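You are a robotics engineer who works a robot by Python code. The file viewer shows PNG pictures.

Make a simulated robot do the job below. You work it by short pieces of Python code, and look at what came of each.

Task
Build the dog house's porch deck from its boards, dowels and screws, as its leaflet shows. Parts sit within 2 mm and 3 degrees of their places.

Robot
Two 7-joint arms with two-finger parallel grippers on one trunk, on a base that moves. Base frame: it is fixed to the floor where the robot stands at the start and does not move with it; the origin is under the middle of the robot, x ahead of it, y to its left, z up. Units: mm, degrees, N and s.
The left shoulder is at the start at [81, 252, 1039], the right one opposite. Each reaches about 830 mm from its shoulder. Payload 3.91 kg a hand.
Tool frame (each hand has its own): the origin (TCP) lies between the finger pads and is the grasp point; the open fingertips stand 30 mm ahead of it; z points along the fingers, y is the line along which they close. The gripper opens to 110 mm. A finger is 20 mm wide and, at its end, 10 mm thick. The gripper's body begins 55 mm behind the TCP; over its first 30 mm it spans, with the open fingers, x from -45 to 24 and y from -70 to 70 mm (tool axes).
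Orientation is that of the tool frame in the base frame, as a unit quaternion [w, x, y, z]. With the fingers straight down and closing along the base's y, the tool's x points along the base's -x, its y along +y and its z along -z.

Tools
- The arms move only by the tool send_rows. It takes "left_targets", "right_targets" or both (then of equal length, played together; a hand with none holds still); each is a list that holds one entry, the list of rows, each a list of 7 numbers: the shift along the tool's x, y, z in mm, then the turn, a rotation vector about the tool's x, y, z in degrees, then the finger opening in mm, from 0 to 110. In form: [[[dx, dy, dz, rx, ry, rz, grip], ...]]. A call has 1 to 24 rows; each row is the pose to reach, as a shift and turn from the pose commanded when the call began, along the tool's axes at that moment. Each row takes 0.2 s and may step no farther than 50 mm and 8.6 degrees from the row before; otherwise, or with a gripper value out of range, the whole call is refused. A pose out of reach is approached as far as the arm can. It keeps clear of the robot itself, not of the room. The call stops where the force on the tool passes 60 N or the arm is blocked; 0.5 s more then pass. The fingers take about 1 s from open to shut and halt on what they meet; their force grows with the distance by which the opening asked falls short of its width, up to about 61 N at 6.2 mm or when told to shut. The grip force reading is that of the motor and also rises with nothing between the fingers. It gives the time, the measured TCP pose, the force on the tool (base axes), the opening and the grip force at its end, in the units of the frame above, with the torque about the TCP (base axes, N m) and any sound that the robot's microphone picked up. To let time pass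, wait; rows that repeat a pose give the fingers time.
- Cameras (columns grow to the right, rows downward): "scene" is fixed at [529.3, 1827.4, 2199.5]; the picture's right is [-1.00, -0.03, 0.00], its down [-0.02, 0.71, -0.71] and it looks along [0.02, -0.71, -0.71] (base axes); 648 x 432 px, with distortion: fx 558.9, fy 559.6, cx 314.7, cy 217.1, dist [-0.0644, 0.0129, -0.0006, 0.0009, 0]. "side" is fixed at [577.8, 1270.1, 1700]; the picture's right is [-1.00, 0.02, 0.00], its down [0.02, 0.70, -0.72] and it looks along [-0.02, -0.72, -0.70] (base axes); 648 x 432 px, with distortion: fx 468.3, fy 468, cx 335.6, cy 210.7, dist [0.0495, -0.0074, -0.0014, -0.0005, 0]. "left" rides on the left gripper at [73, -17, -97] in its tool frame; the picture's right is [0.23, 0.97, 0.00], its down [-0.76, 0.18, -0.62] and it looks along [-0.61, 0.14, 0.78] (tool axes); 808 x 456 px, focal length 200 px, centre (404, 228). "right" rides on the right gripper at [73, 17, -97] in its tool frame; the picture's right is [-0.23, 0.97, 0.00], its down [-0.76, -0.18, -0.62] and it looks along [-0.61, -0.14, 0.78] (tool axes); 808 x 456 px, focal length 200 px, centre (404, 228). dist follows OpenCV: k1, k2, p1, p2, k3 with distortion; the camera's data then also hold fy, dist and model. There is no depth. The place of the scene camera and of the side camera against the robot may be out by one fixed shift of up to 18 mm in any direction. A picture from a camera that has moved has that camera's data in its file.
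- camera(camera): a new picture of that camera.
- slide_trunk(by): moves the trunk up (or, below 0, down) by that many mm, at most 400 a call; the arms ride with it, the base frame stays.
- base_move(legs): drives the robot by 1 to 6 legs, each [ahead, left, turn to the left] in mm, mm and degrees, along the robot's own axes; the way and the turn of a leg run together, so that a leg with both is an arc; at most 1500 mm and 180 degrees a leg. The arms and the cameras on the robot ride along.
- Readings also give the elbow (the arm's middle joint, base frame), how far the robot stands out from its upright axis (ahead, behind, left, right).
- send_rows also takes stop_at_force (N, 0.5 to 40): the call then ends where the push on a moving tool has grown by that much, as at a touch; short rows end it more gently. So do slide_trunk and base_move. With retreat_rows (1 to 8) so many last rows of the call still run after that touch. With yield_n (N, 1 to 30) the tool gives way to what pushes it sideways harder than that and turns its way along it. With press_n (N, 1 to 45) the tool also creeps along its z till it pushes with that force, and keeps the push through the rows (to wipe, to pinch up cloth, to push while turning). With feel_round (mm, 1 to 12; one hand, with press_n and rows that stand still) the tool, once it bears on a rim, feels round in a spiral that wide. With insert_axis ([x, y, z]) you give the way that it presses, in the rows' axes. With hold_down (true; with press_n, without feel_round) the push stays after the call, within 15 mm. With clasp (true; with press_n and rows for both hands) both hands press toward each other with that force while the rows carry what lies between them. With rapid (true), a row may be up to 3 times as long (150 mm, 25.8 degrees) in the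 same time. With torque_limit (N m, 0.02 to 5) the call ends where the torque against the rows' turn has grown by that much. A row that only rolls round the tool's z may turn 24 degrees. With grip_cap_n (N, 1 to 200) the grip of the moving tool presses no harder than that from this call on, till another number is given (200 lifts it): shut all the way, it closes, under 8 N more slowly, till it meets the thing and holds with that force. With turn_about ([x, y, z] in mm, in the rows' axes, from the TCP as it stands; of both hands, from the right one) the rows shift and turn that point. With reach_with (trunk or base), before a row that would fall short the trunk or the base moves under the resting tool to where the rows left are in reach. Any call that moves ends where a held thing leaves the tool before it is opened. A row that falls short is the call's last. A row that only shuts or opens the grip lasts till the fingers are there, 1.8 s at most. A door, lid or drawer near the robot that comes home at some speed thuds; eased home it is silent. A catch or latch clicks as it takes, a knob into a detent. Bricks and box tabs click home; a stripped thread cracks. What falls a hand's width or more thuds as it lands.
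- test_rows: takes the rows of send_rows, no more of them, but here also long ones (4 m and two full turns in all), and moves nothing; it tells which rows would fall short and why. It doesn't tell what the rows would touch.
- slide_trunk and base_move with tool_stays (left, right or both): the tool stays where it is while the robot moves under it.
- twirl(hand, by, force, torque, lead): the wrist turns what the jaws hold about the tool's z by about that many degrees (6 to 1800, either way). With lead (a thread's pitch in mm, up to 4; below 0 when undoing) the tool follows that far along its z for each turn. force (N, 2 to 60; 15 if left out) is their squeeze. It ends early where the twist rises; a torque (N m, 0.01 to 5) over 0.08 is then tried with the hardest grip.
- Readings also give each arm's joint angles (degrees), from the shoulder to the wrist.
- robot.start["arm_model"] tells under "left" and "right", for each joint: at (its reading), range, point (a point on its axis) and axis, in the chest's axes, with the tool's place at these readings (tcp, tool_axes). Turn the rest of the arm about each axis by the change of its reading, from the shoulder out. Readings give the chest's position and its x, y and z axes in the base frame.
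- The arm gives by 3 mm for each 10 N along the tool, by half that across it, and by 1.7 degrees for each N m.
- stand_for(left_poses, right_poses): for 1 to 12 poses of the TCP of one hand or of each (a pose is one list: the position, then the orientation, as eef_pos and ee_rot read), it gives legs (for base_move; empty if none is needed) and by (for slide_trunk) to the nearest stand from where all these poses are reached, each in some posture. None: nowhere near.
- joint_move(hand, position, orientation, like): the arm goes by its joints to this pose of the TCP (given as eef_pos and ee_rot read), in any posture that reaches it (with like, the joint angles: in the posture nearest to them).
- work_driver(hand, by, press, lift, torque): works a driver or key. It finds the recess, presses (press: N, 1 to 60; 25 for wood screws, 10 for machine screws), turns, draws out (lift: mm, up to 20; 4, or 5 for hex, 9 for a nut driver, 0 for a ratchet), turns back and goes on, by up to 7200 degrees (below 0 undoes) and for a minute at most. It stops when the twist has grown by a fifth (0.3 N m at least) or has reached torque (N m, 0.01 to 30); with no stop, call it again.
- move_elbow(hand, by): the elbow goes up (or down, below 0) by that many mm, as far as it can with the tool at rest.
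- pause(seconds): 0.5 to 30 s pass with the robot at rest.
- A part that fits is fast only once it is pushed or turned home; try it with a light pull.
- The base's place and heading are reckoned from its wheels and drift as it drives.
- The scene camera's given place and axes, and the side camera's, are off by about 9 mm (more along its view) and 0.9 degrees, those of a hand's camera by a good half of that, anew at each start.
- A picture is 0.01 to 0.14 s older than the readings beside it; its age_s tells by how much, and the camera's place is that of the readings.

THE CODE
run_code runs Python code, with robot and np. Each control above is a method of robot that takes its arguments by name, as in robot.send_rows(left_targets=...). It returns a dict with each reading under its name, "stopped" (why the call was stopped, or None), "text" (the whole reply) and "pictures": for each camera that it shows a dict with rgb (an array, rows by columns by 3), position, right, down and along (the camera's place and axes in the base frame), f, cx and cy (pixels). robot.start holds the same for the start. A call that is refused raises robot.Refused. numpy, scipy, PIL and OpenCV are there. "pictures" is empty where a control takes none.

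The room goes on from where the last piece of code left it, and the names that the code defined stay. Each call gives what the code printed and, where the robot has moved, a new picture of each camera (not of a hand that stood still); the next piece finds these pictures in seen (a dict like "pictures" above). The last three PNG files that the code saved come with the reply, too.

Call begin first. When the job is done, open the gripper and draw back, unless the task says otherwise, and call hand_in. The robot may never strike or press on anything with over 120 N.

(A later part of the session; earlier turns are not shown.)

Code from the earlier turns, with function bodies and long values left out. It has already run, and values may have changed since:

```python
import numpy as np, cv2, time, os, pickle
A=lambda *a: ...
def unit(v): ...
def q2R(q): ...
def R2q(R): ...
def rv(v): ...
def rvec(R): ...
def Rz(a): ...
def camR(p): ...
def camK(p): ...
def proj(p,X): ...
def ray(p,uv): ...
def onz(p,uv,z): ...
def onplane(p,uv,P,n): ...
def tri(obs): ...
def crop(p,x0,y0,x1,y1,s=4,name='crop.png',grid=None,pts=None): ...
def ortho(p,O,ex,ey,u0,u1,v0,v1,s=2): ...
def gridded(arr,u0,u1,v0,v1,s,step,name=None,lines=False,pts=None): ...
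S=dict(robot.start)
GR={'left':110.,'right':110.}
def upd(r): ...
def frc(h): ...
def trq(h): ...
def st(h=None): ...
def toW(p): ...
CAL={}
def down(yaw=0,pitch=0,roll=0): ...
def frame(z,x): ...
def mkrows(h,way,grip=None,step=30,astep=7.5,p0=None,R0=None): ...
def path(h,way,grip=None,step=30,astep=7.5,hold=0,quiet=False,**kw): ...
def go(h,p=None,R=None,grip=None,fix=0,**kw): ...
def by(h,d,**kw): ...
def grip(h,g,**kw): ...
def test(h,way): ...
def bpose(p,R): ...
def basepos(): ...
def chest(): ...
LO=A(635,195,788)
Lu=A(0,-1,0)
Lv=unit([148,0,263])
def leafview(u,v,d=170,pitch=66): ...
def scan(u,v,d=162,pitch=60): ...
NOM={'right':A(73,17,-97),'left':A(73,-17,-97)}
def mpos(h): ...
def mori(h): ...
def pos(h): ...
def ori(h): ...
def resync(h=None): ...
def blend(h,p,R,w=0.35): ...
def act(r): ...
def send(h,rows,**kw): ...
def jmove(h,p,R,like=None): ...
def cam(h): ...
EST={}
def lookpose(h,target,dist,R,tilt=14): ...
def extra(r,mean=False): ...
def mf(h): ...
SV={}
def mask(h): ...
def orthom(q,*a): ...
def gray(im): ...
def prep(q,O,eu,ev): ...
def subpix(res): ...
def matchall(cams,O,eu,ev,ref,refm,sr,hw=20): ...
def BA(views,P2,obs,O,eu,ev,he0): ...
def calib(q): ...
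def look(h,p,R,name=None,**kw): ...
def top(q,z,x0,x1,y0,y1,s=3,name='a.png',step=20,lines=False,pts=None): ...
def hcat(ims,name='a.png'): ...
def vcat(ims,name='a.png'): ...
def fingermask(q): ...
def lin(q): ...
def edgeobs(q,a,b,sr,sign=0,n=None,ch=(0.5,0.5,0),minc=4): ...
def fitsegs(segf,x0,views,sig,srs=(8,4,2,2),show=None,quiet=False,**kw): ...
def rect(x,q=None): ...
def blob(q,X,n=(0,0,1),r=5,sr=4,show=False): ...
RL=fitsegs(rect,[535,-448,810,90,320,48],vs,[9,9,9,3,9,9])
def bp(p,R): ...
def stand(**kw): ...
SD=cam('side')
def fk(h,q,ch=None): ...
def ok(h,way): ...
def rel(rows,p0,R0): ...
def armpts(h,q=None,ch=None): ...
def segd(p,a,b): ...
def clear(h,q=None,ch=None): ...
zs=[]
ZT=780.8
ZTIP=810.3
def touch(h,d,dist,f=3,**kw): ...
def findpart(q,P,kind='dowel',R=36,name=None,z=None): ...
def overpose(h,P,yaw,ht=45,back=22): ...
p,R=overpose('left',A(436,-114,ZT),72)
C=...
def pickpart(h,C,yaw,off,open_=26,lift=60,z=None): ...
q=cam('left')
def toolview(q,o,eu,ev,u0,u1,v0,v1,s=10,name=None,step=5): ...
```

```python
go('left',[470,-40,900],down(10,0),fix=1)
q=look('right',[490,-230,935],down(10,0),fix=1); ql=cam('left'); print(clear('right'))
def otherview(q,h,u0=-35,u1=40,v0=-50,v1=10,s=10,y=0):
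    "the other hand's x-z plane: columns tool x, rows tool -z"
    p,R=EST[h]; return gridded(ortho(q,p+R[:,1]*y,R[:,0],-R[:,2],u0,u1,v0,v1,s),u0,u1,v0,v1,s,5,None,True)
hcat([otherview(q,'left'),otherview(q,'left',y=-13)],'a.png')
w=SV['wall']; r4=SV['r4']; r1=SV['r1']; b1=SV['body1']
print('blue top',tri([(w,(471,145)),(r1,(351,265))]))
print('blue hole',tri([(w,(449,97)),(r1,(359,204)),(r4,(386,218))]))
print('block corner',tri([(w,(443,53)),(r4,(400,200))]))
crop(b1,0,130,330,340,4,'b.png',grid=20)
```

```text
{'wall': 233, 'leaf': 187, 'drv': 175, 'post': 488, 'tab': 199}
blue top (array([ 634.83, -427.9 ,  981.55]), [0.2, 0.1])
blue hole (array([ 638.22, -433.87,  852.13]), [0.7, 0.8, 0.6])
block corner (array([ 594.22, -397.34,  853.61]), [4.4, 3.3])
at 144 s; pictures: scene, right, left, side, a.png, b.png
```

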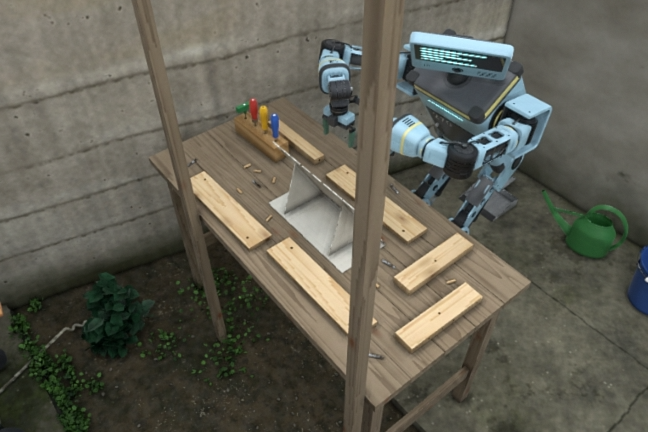

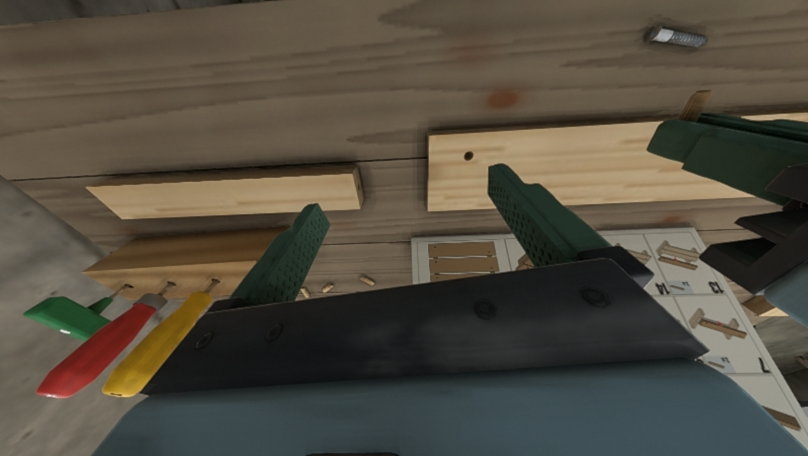

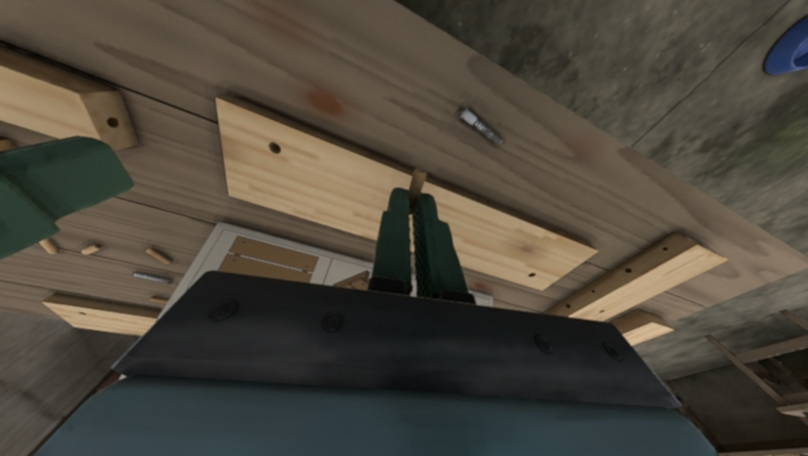

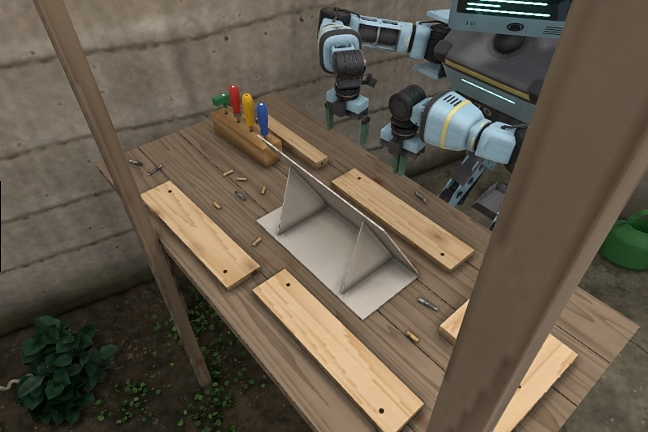

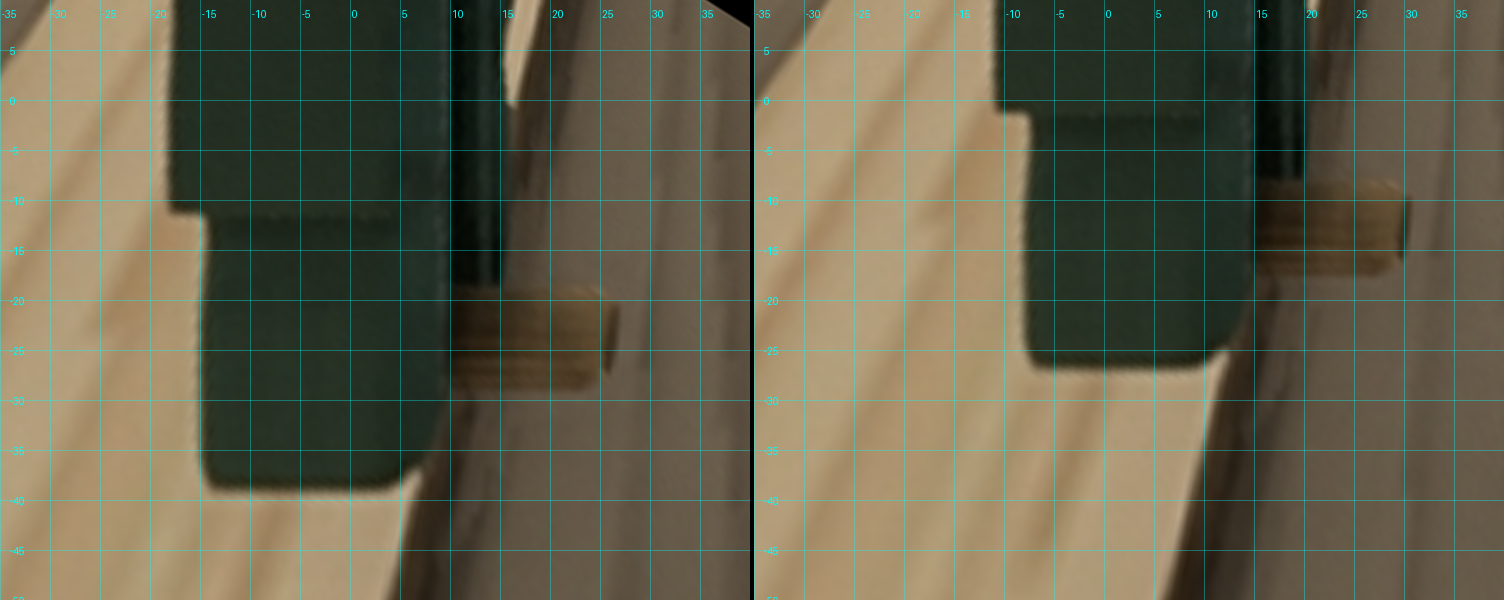

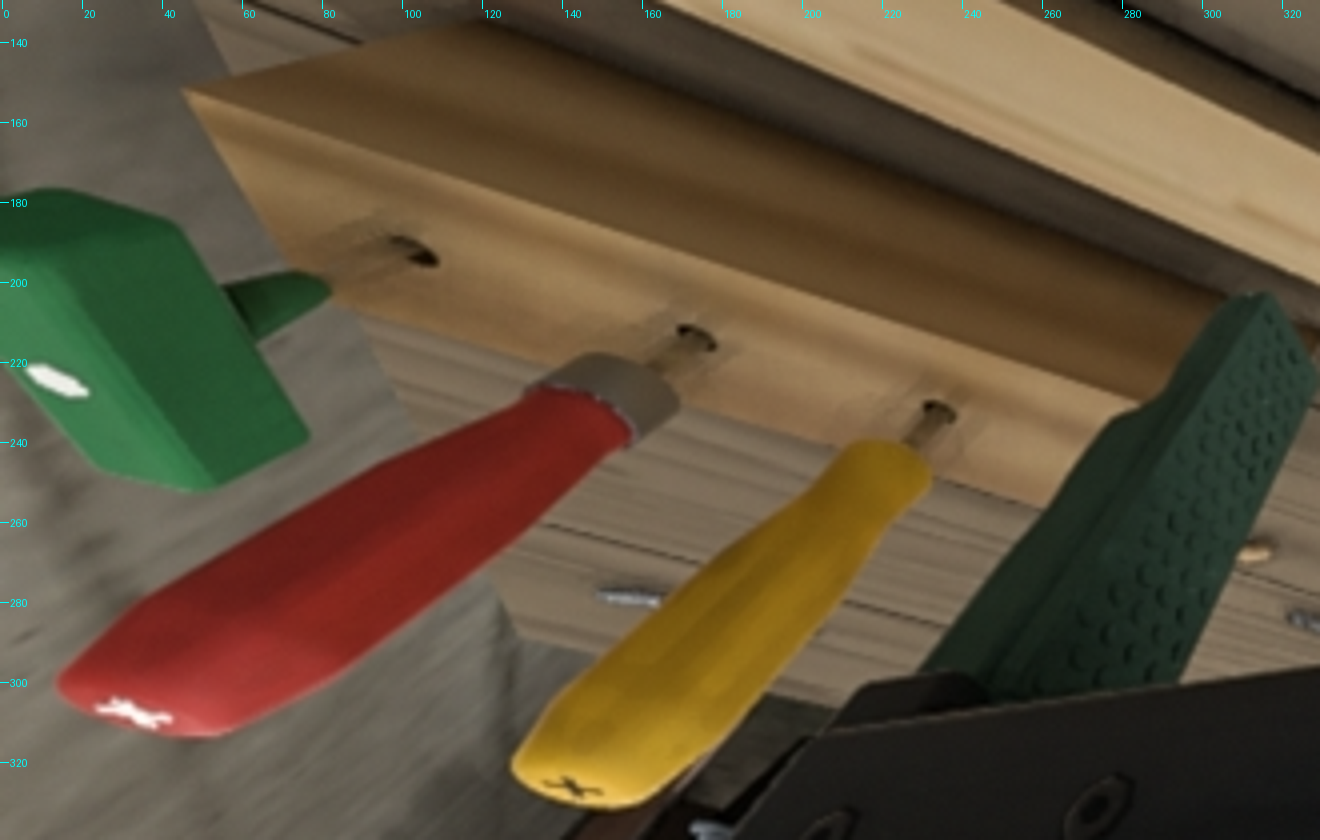

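```python
DRV=[A(636,-431,0),A(636,-486,0),A(636,-541,0),A(636,-596,0)]
def clear(h,q=None,ch=None):
    d={}
    def put(k,v): d[k]=min(d.get(k,1e9),round(float(v)))
    for p,r in armpts(h,q,ch):
        put('wall',(p[1]+712+0.26*p[0])/1.033-r)
        u=np.clip((p-LO)@Lu,0,420); v=np.clip((p-LO)@Lv,-8,297); put('leaf',np.linalg.norm(p-LO-Lu*u-Lv*v)-r)
        for D in DRV: put('drv',segd(p,D+[0,0,800],D+[0,0,975])-16-r)
        put('post',min(np.hypot(p[0]-1088,p[1]+320),np.hypot(p[0]-1090,p[1]-590))-45-r)
        if p[0]>374-r: put('tab',p[2]-ZT-r)
    return d
go('left',[480,80,900],down(90,0))
R=down(-90+RL[3]-90); 
way=[([490,-400,960],down(-60)),([500,-505,900],R)]
if ok('right',way+[([535.3,-505,815],R)]):
    path('right',way,grip=72); q=look('right',[520,-505,880],R,fix=1); print(clear('right')); st('right')
    RL=fitsegs(rect,RL,[q],[3,3,0,1,0,0])
    go('right',[RL[0],-505,860],R,fix=1); print(clear('right'))
```

```text
off by [ 0.4  3.1 -1.1] 0.3
  off by [ 1.1 -0.1 -3.4] 0.3
{'wall': 134, 'leaf': 244, 'drv': 26, 'post': 480, 'tab': 143}
R p [ 520.1 -506.2  880.5] z [ 0.004 -0.002 -1.   ] y [ 1.    -0.003  0.004] w 71.9 gf 0.1 F [ 0.4 -0.3 -0.7] T [-0.02 -0.01 -0.03] j [127  71 -92  86 -89  92 -75] elb [ 213. -557. 1059.]
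fit [ 535.34 -449.56  809.37   89.77  323.85   47.95] n 79 med 0.1 inl 1.0
{'wall': 145, 'leaf': 228, 'drv': 12, 'post': 466, 'tab': 122}
at 153 s; pictures: scene, right, left, side
```

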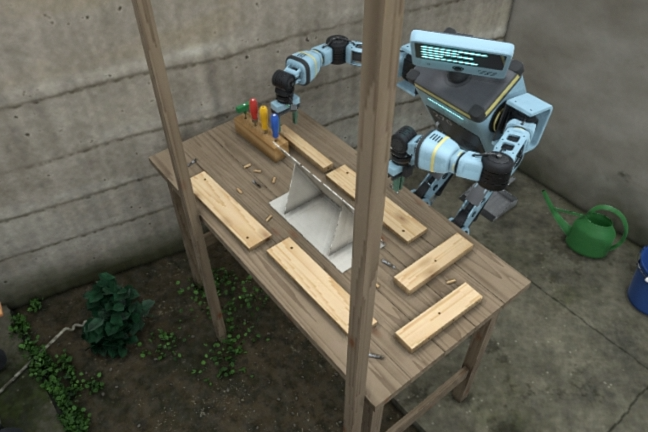

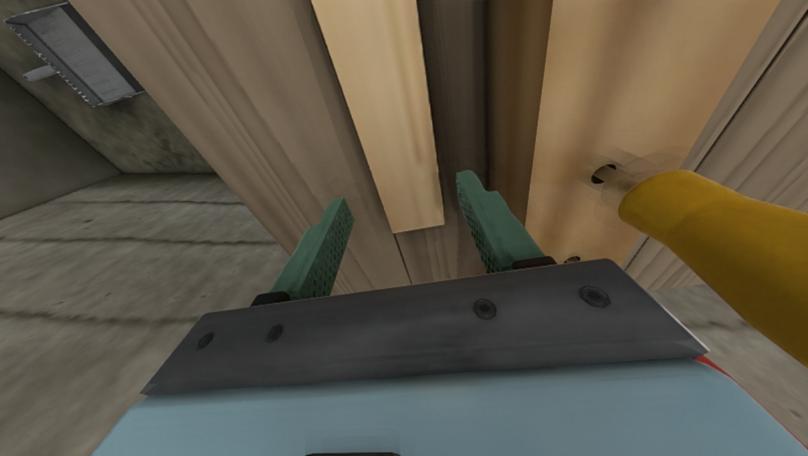

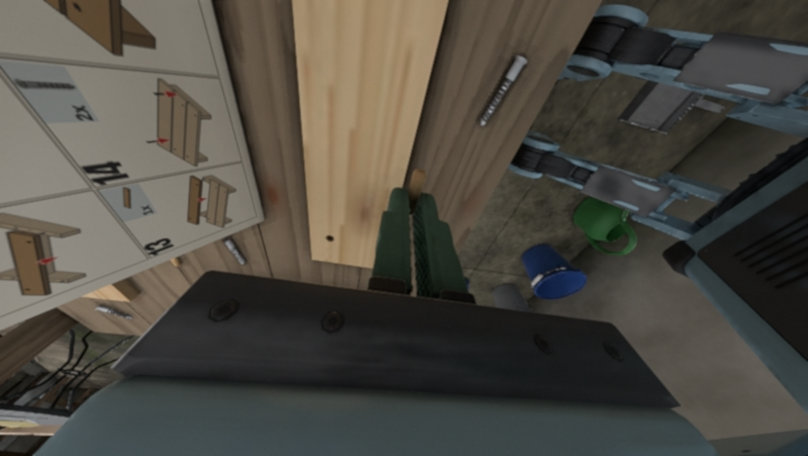

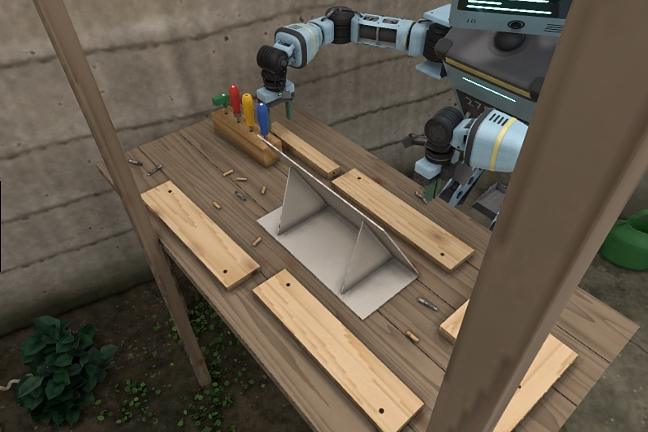

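```python
SD2=cam('side'); q=cam('right')
hcat([crop(SD,200,60,380,200,4,None),crop(SD2,200,60,380,200,4,None)],'a.png')
print(onz(q,(393,233),809.3),onz(q,(444,224),809.3)); st('right')
```

```text
[ 516.2  -550.66  809.3 ] [ 562.21 -550.75  809.3 ]
R p [ 535.4 -504.5  859.7] z [-0.004 -0.001 -1.   ] y [ 1.    -0.003 -0.004] w 71.9 gf 0.2 F [ 0.2 -0.1 -0.2] T [ 0.02  0.01 -0.02] j [125  68 -92  82 -89  90 -76] elb [ 229. -549. 1054.]
at 153 s; pictures: a.png
```

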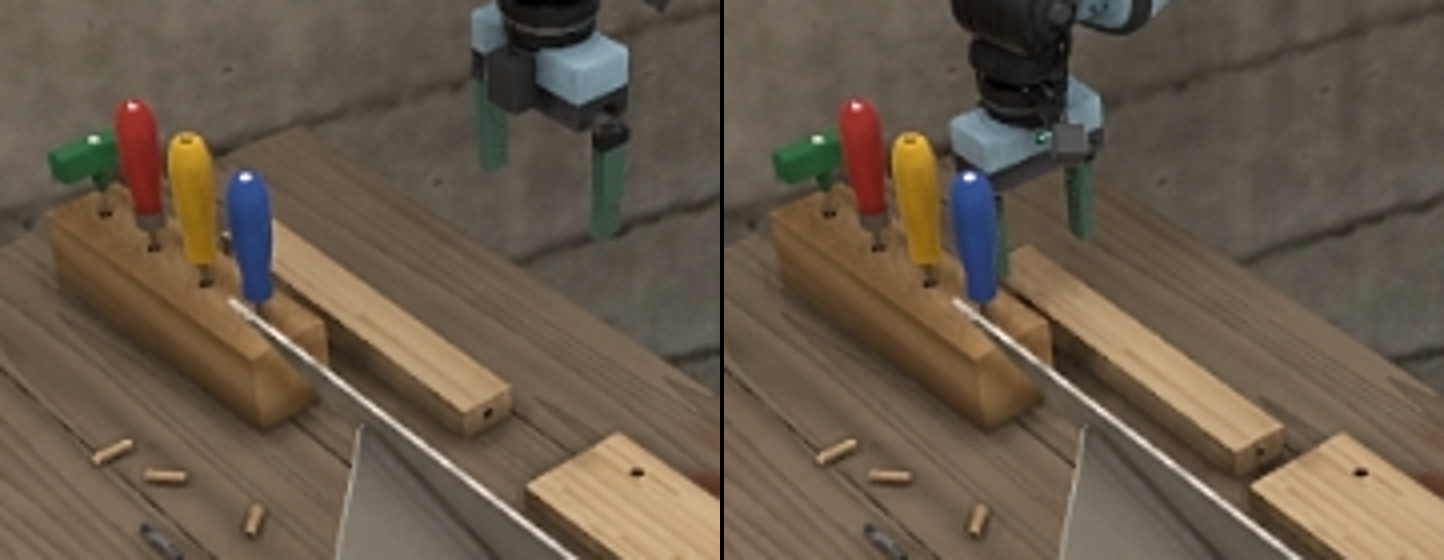

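```python
q2=look('right',[525,-380,880],R,fix=1)
RL=fitsegs(rect,[539,-389,809.3,90,324,48],[q,q2],[5,5,0,2,0,0])
R=down(-90+RL[3]-90); g=A(RL[:3])-Rz(RL[3])@A(55,0,0)
go('right',[g[0],g[1],848],R,fix=1); q3=cam('right')
RL2=fitsegs(rect,RL,[q3],[5,5,0,2,0,0]); print(onz(q3,(393,233),809.3)); print(clear('right'))
top(q3,809.3,490,590,-580,-330,4,'a.png',pts=[s_[0] for s_ in rect(RL)])
```

```text
fit [ 539.98 -388.71  809.3    89.75  324.     48.  ] n 153 med 0.13 inl 1.0
fit [ 539.78 -388.71  809.3    89.66  324.     48.  ] n 75 med 0.24 inl 1.0
[ 523.31 -480.95  809.3 ]
{'wall': 158, 'leaf': 176, 'drv': 7, 'post': 443, 'tab': 110}
at 156 s; pictures: scene, right, side, a.png
```

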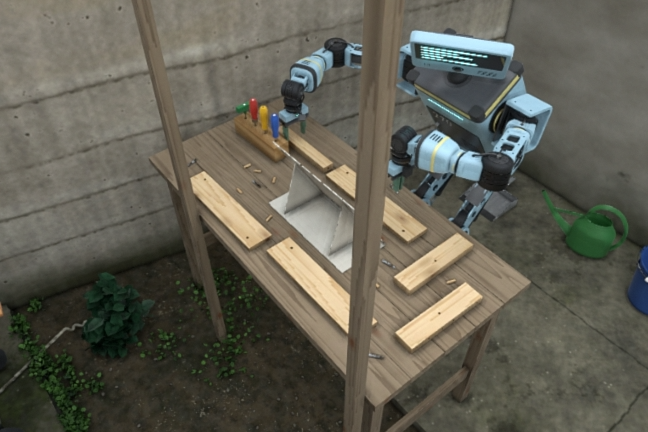

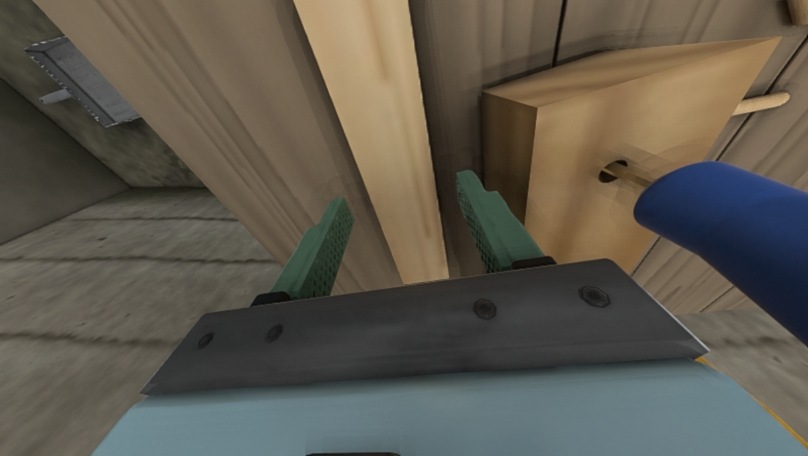

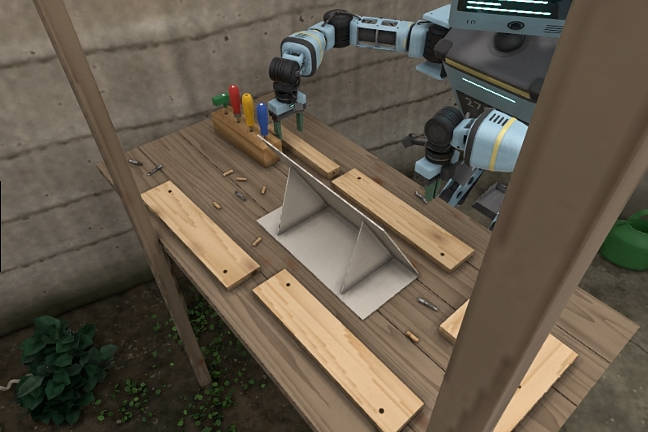

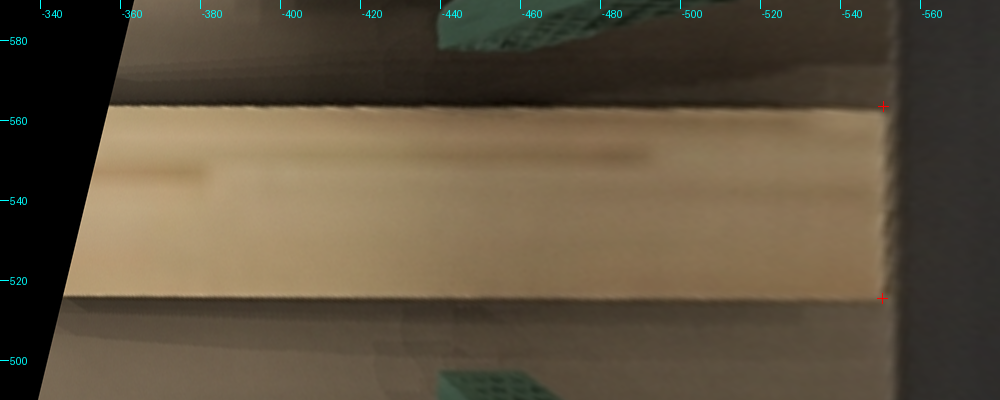

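```python
print(onz(q3,(537,108),852))
grip('right',60)
r=go('right',[g[0],g[1],815],R,step=4,stop_at_force=4); print(r['stopped'])
if not r['stopped']:
    grip('right',0); st('right'); gp,gR=EST['right']
    HELD={'right':(gR.T@(A(RL[0],RL[1],ZT+14)-gp),gR.T@Rz(RL[3]))}; print(HELD)
    by('right',[-4,0,15],step=6); by('right',[-25,0,25],step=10); st('right')
    go('right',[490,-250,870],down(-90),fix=1); st('right')
```

```text
[ 601.56 -401.24  852.  ]
None
R p [ 540.4 -443.3  815.4] z [-0.    -0.003 -1.   ] y [ 1.    -0.005 -0.   ] w 47.6 gf 61.3 F [-0.2  0.1  0.5] T [-0.09  0.02  0.  ] j [120  64 -93  88 -92  84 -66] elb [ 250. -539. 1040.]
{'right': (array([54.67, -0.69, 20.44]), array([[ 1., -0., -0.],
       [-0., -1., -0.],
       [-0.,  0., -1.]]))}
R p [ 512.2 -443.9  856. ] z [-0.001 -0.003 -1.   ] y [ 1.    -0.005 -0.001] w 47.6 gf 61.2 F [-0.4  0.  -2.1] T [-0.13  0.   -0.05] j [124  69 -92  96 -90  89 -63] elb [ 225. -554. 1052.]
  off by [ 0.5  3.7 -3.4] 0.4
R p [ 489.9 -250.4  870. ] z [-0.001 -0.    -1.   ] y [ 1.    -0.002 -0.001] w 47.6 gf 61.0 F [ 0.5 -0.  -2.4] T [-0.12 -0.02  0.02] j [125  53 -91 111 -88  90 -31] elb [ 308. -497. 1062.]
at 165 s; pictures: scene, right, side
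```

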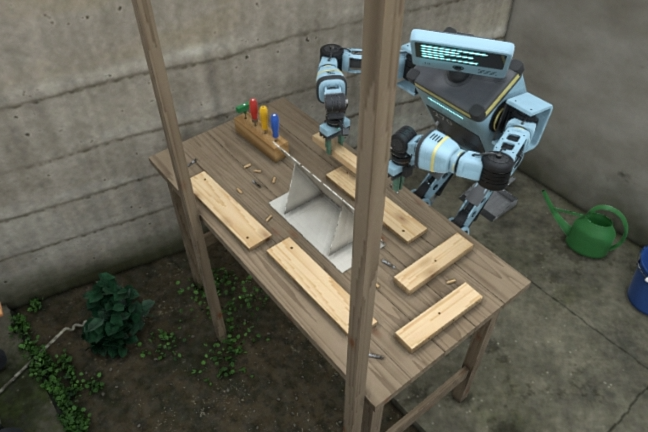

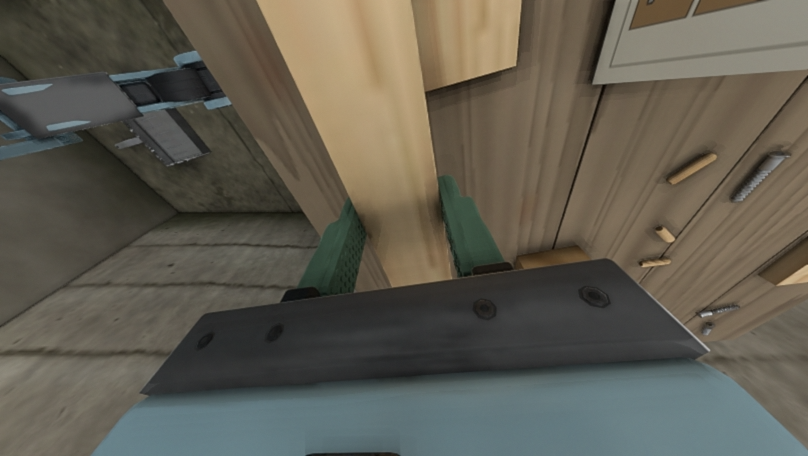

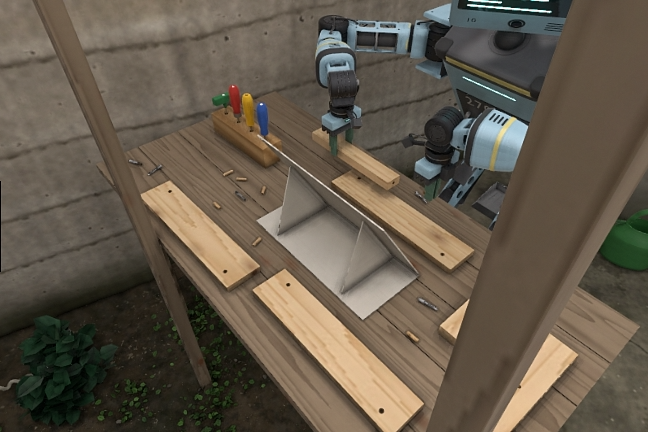

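```python
go('right',[435,-290,860],down(-90)); go('right',[435,-290,823],down(-90),fix=1,step=10)
touch('right',[0,0,-1],14,3); st('right')
go('left',[435,10,860],down(90),fix=1)
qa=look('left',[435,-20,850],down(90),fix=1)
gp,gR=EST['right']; c=gp+gR@HELD['right'][0]; print('pred',c)
RL=fitsegs(rect,[c[0],c[1],809,90,324,48],[qa],[5,5,0,2,0,0])
top(qa,809,395,475,-160,-10,8,'a.png',10,pts=[s_[0] for s_ in rect(RL)])
```

```text
off by [-0.4 -2.5  2.8] 0.5
  touch: force [ 435.1 -289.7  817.5] [-0.6 -0.3 -1.6]
R p [ 435.1 -289.7  817.5] z [-0.002  0.004 -1.   ] y [ 1.     0.003 -0.002] w 47.6 gf 61.0 F [-0.6 -0.3 -1.6] T [-0.11 -0.02  0.02] j [122  64 -96 123 -94  84 -31] elb [ 253. -538. 1041.]
pred [ 434.23 -234.93  797.26]
fit [ 435.14 -236.65  809.     90.52  324.     48.  ] n 30 med 0.06 inl 0.9
at 173 s; pictures: scene, right, left, side, a.png
```

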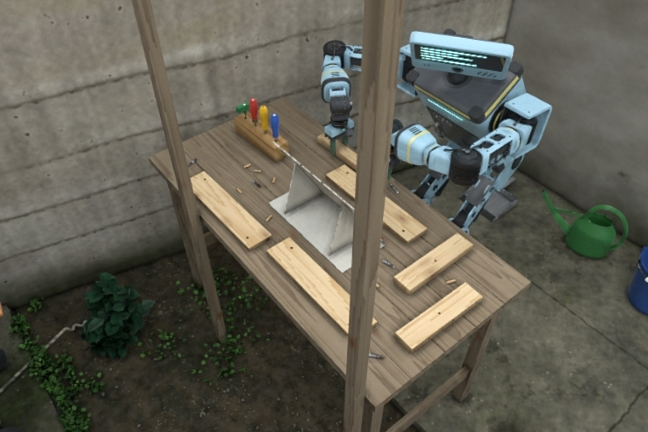

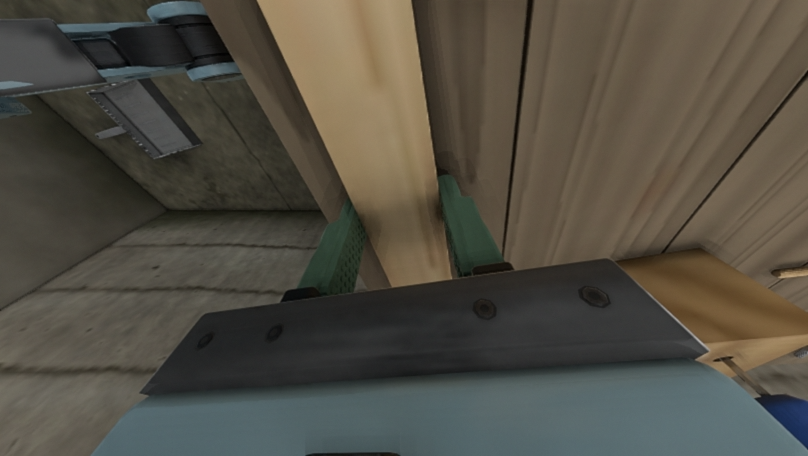

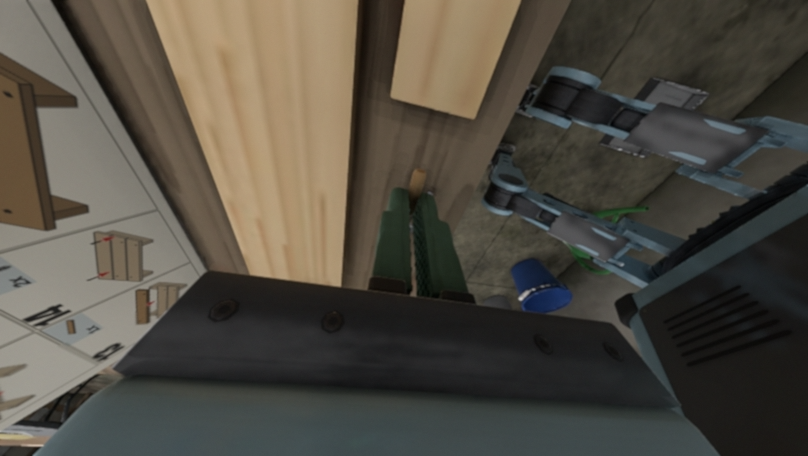

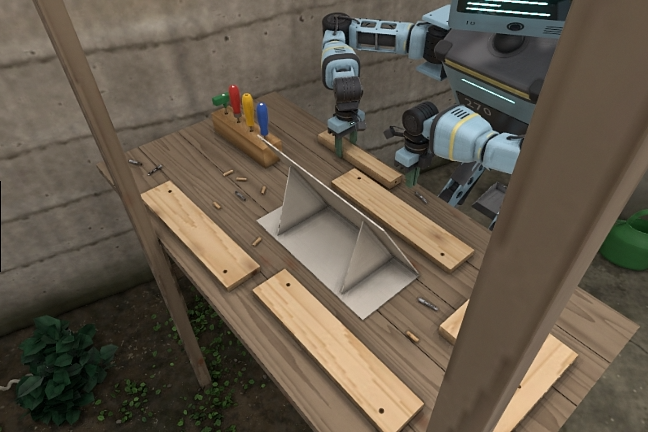

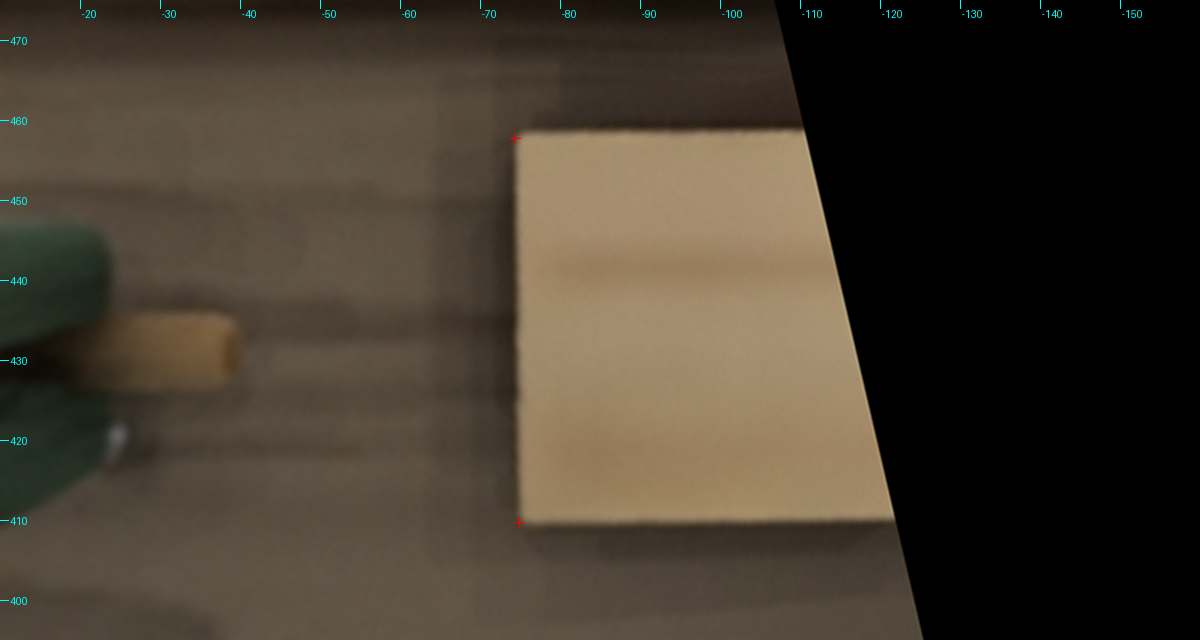

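```python
qb=look('left',[434,-42,826],down(90.3),fix=1,step=8)
def rectend(x,q=None):
    "x: end centre x,y, z, yaw, width; near 120 mm of a bar that runs along -(yaw direction)"
    c=A(x[:3]); u=Rz(x[3])@A(1,0,0); v=Rz(x[3])@A(0,1,0)*x[4]/2; m=c-u*30
    return [(c+v,c-v,m),(c+v,c+v-u*120,m),(c-v,c-v-u*120,m)]
for vs in([qa],[qb],[qa,qb]): E=fitsegs(rectend,[434,-74,811,90.3,48],vs,[5,5,5,2,0])
print(qb['tp'],qb['mp'])
H=A(E[0],E[1],E[2]-14); Rl=down(E[3]); tip=A(24.5,0.2,25.7)
go('left',H-Rl@(tip+A(4,0,0)),Rl,fix=1,step=3); qc=cam('left')
E2=fitsegs(rectend,E,[qc],[5,5,0,2,0]); print('hole in tool',qc['tR'].T@(A(E2[0],E2[1],E2[2]-14)-qc['tp']))
```

```text
fit [434.38 -74.87 811.15  90.55  48.  ] n 59 med 0.05 inl 1.0
fit [433.08 -74.47 810.77  90.62  48.  ] n 79 med 0.05 inl 1.0
fit [433.1  -74.68 810.9   90.63  48.  ] n 100 med 0.18 inl 1.0
[433.75 -42.14 825.18] [434.63 -42.24 825.3 ]
fit [433.21 -73.97 810.9   90.48  48.  ] n 83 med 0.16 inl 1.0
hole in tool [28.31 -0.71 25.67]
at 176 s; pictures: scene, left, side
```

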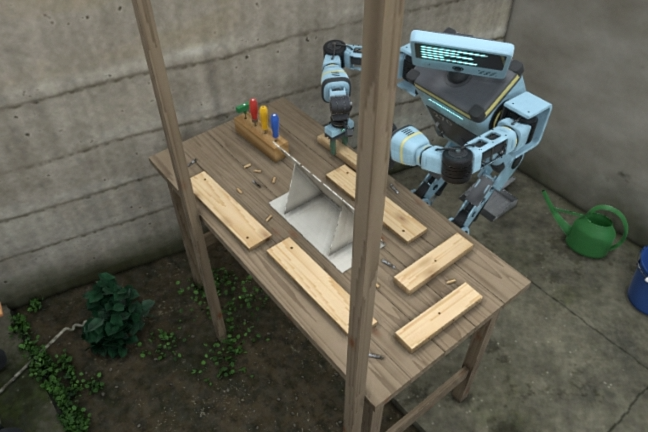

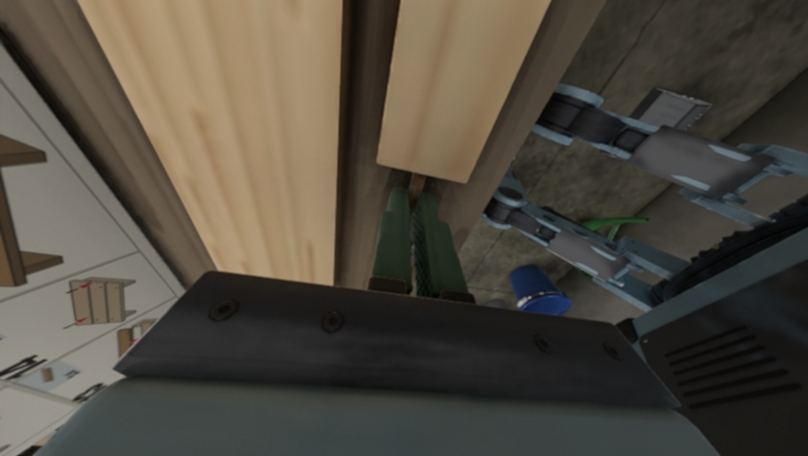

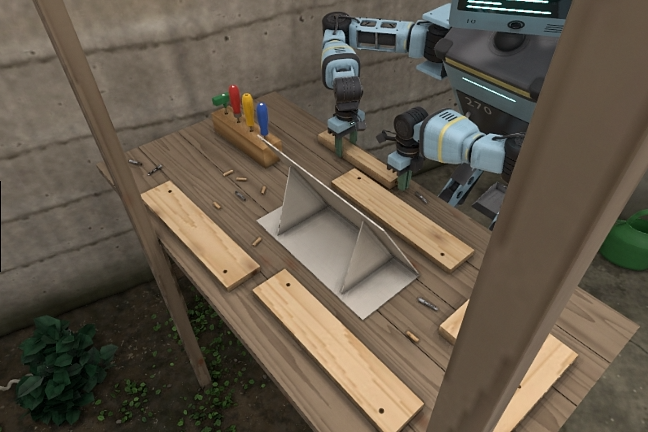

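```python
send('left',[[0,-0.9,0,0,0,0,0]]*2)
p0=pos('left'); pr0=pos('right')
r=touch('left',Rl[:,0],12,6); print('went',ori('left').T@(pos('left')-p0),'right moved',mpos('right')-pr0); print(r['text'][:400])
qc=cam('left'); E2=fitsegs(rectend,E,[qc],[5,5,0,2,0]); print('hole in tool',qc['tR'].T@(A(E2[0],E2[1],E2[2]-14)-qc['tp']))
```

```text
touch: force [433.3 -55.9 821.4] [-1.1 -1.2  0.2]
went [9.59 0.33 1.51] right moved [ 0.6 -1.3  0.1]
clock: 178.1
left_eef_pos: [366.6, 237.6, 821.4]
left_ee_rot: [-0.002, 0.909, -0.417, -0.003]
left_ft_force: [-0.1, -1.6, 0.2]
left_wrist_torque: [-0.03, -0.04, -0.04]
left_width: 6.0
left_grasp_force: 61.3
left_joint angles: [125.2, 4.2, -98.6, 96.3, -88.9, 81.7, 2.3]
left_elbow: [156.6, 454.8, 1059.2]
right_eef_pos: [520.5, 59.9, 817.6]
right_ee_rot: [0.001, 0.42, 0.908, 0.0]
right_ft_force: [-0
fit [433.6  -76.92 810.9   90.69  48.  ] n 78 med 0.25 inl 0.79
hole in tool [20.67 -0.12 24.84]
at 178 s; pictures: scene, left, side
```

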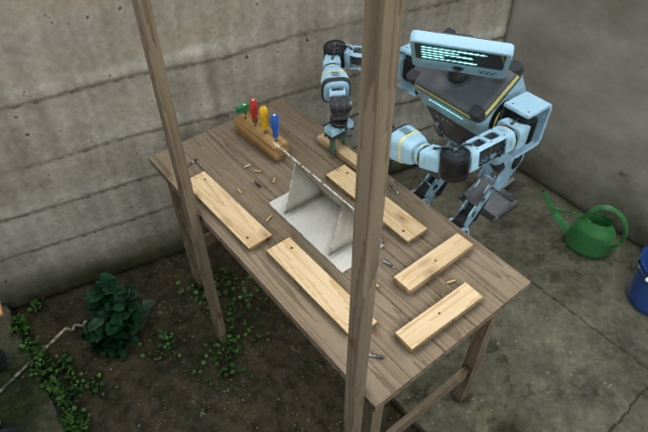

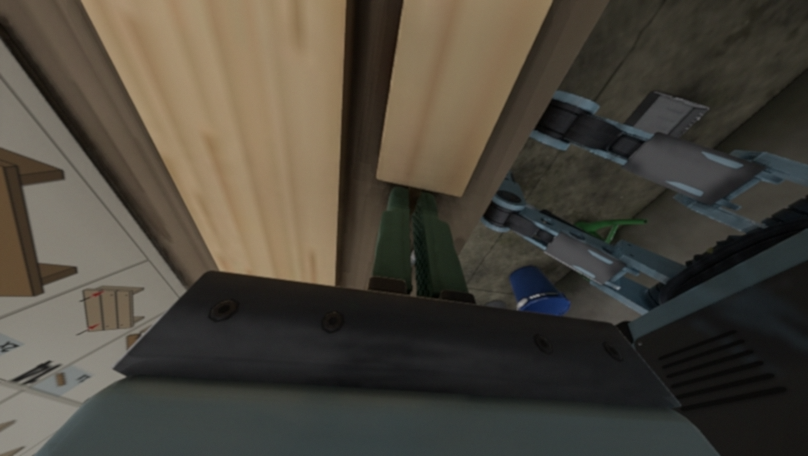

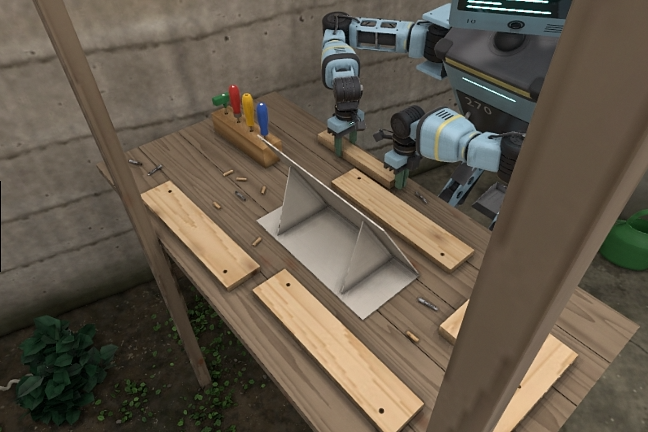

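```python
def press(h,axis,f,n=6,feel=None,g=None,**kw):
    "axis in the tool frame"
    p0=pos(h); R0=ori(h)
    if feel: kw['feel_round']=feel
    if axis is not None: kw['insert_axis']=[float(a) for a in unit(axis)]
    r=send(h,[[0,0,0,0,0,0,GR[h] if g is None else g]]*n,press_n=f,**kw)
    print('  press:',extra(r)[:500],'| went',(R0.T@(pos(h)-p0)).round(1),'F',frc(h).round(1),'w',S[h+'_width']); return r
r=press('left',[1,0,0],15,n=8)
print(r['text'][-700:]); print(frc('right'))
qc=cam('left'); E2=fitsegs(rectend,E2,[qc],[5,5,0,2,0]); print('hole in tool',qc['tR'].T@(A(E2[0],E2[1],E2[2]-14)-qc['tp']))
toolview(qc,[0,0,26],[0,1,0],[1,0,0],-20,20,-20,35,name='a.png')
```

```text
press:  | went [ 6.8 -1.9  0.7] F [ 0.5 12.5 -0.3] w 6.0
1, 2.3]
left_elbow: [159.4, 449.4, 1058.7]
right_eef_pos: [523.6, 56.0, 816.3]
right_ee_rot: [0.002, 0.42, 0.908, -0.001]
right_ft_force: [8.0, -10.1, -0.9]
right_mean force: [5.93, -6.9, -2.03]
right_wrist_torque: [-0.1, -0.07, 0.08]
right_width: 47.6
right_grasp_force: 60.9
right_joint angles: [121.9, 64.5, -96.6, 122.4, -94.6, 84.1, -31.8]
right_elbow: [536.9, -249.3, 1043.0]
left joints allow a turn about the tool's z of: [170.0, -170.0]
trunk travel left (down, up): [-312.0, 203.0]
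robot x, y, heading: [2.4, -1.6, 40.4]
stands out: [492.0, 314.0, 313.0, 608.0]
chest position: [47.5, 39.3, 1060.5]
chest axes: [[0.6388, 0.5434, -0.5446], [-0.6478, 0.7618, 0.0002], [0.415, 0.3527, 0.8387]]
[ -0.43 -12.88  -0.9 ]
fit [434.35 -81.83 810.9   91.07  48.  ] n 75 med 0.68 inl 0.68
hole in tool [18.29  0.38 24.13]
at 180 s; pictures: scene, right, left, side, a.png
```

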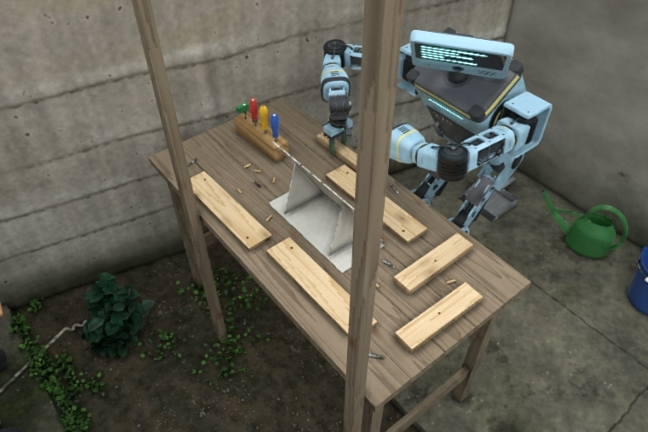

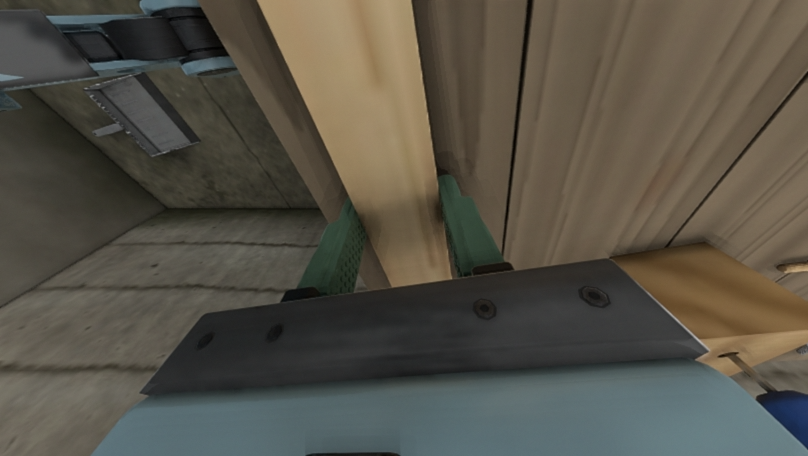

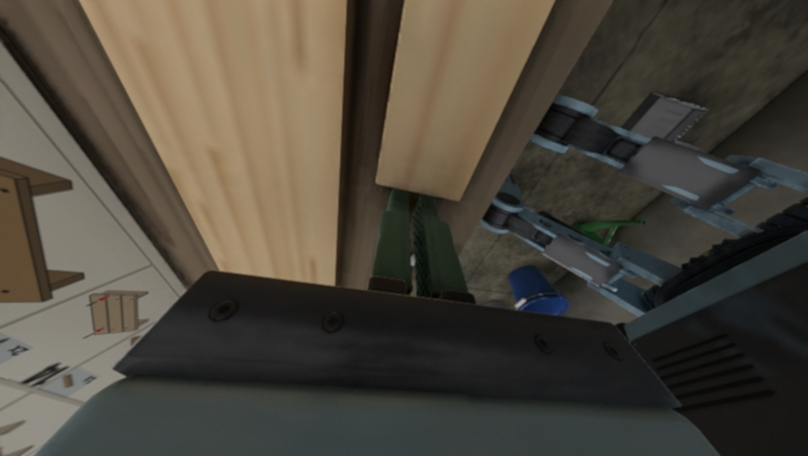

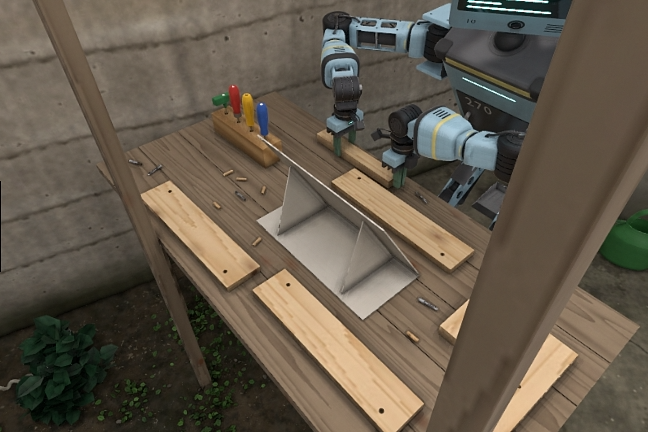

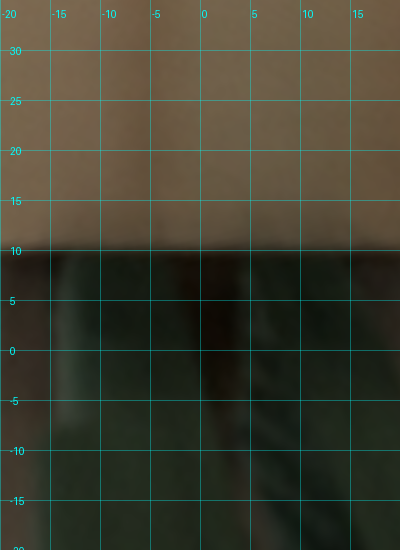

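```python
def railend(q,E):
    x=fitsegs(rectend,E,[q],[8,8,3,2,0],quiet=True); print('  hole in tool',(q['tR'].T@(A(x[0],x[1],x[2]-14)-q['tp'])).round(1),x.round(1)); return x
r=press('left',[1,0,0],25,n=14); print(frc('right'))
qc=cam('left'); E2[1]-=4; E2=railend(qc,E2)
```

```text
press:  | went [10.1 -1.1  0.4] F [ 1.1 25.1 -2. ] w 6.0
[ -0.42 -23.38  -0.8 ]
  hole in tool [12.6  0.2 25.2] [435.3 -85.8 809.2  90.1  48. ]
at 183 s; pictures: scene, left, side
```

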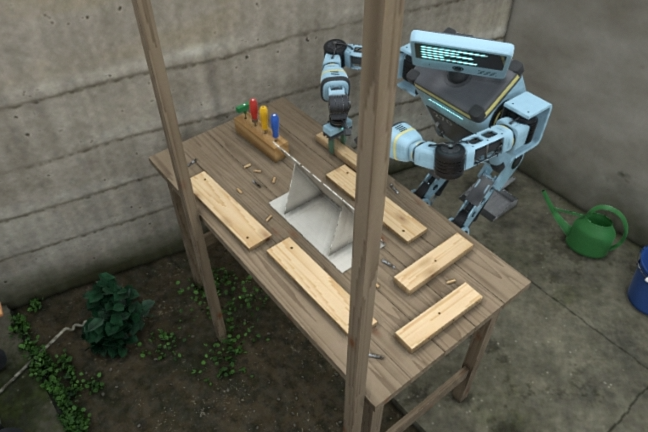

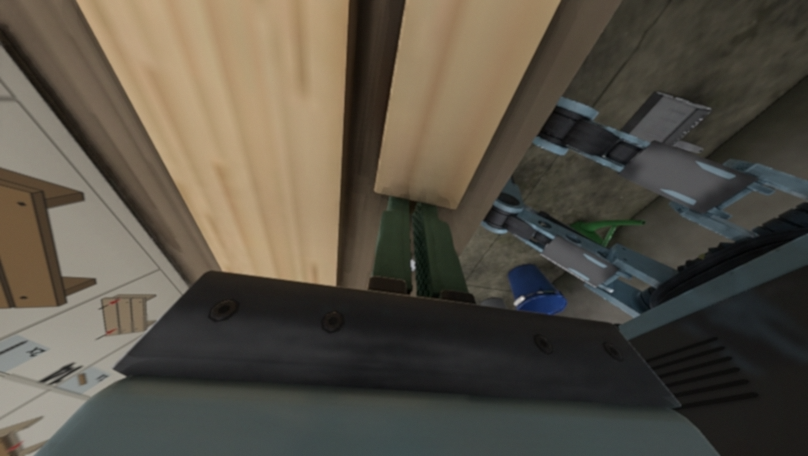

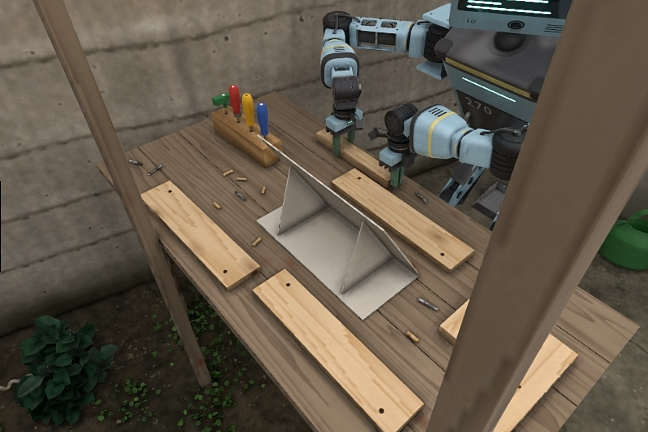

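```python
r=press('left',[1,0,0],1,n=8); print(frc('right'))
grip('left',24); go('left',pos('left')+A(0,12,0),step=4); qc=look('left',pos('left')+A(0,18,15),down(90))
E2=railend(qc,A(434.5,-77,809.5,90.3,48))
top(qc,E2[2]-14,410,460,-100,-40,10,'a.png',5,True,pts=[E2[:3]])
```

```text
press:  | went [-8.8  1.6 -1.8] F [0.5 3.1 0.2] w 6.0
[-0.62 -3.67 -0.9 ]
  hole in tool [41.  -0.  40.5] [433.9 -76.6 810.5  90.5  48. ]
at 187 s; pictures: scene, right, left, side, a.png
```

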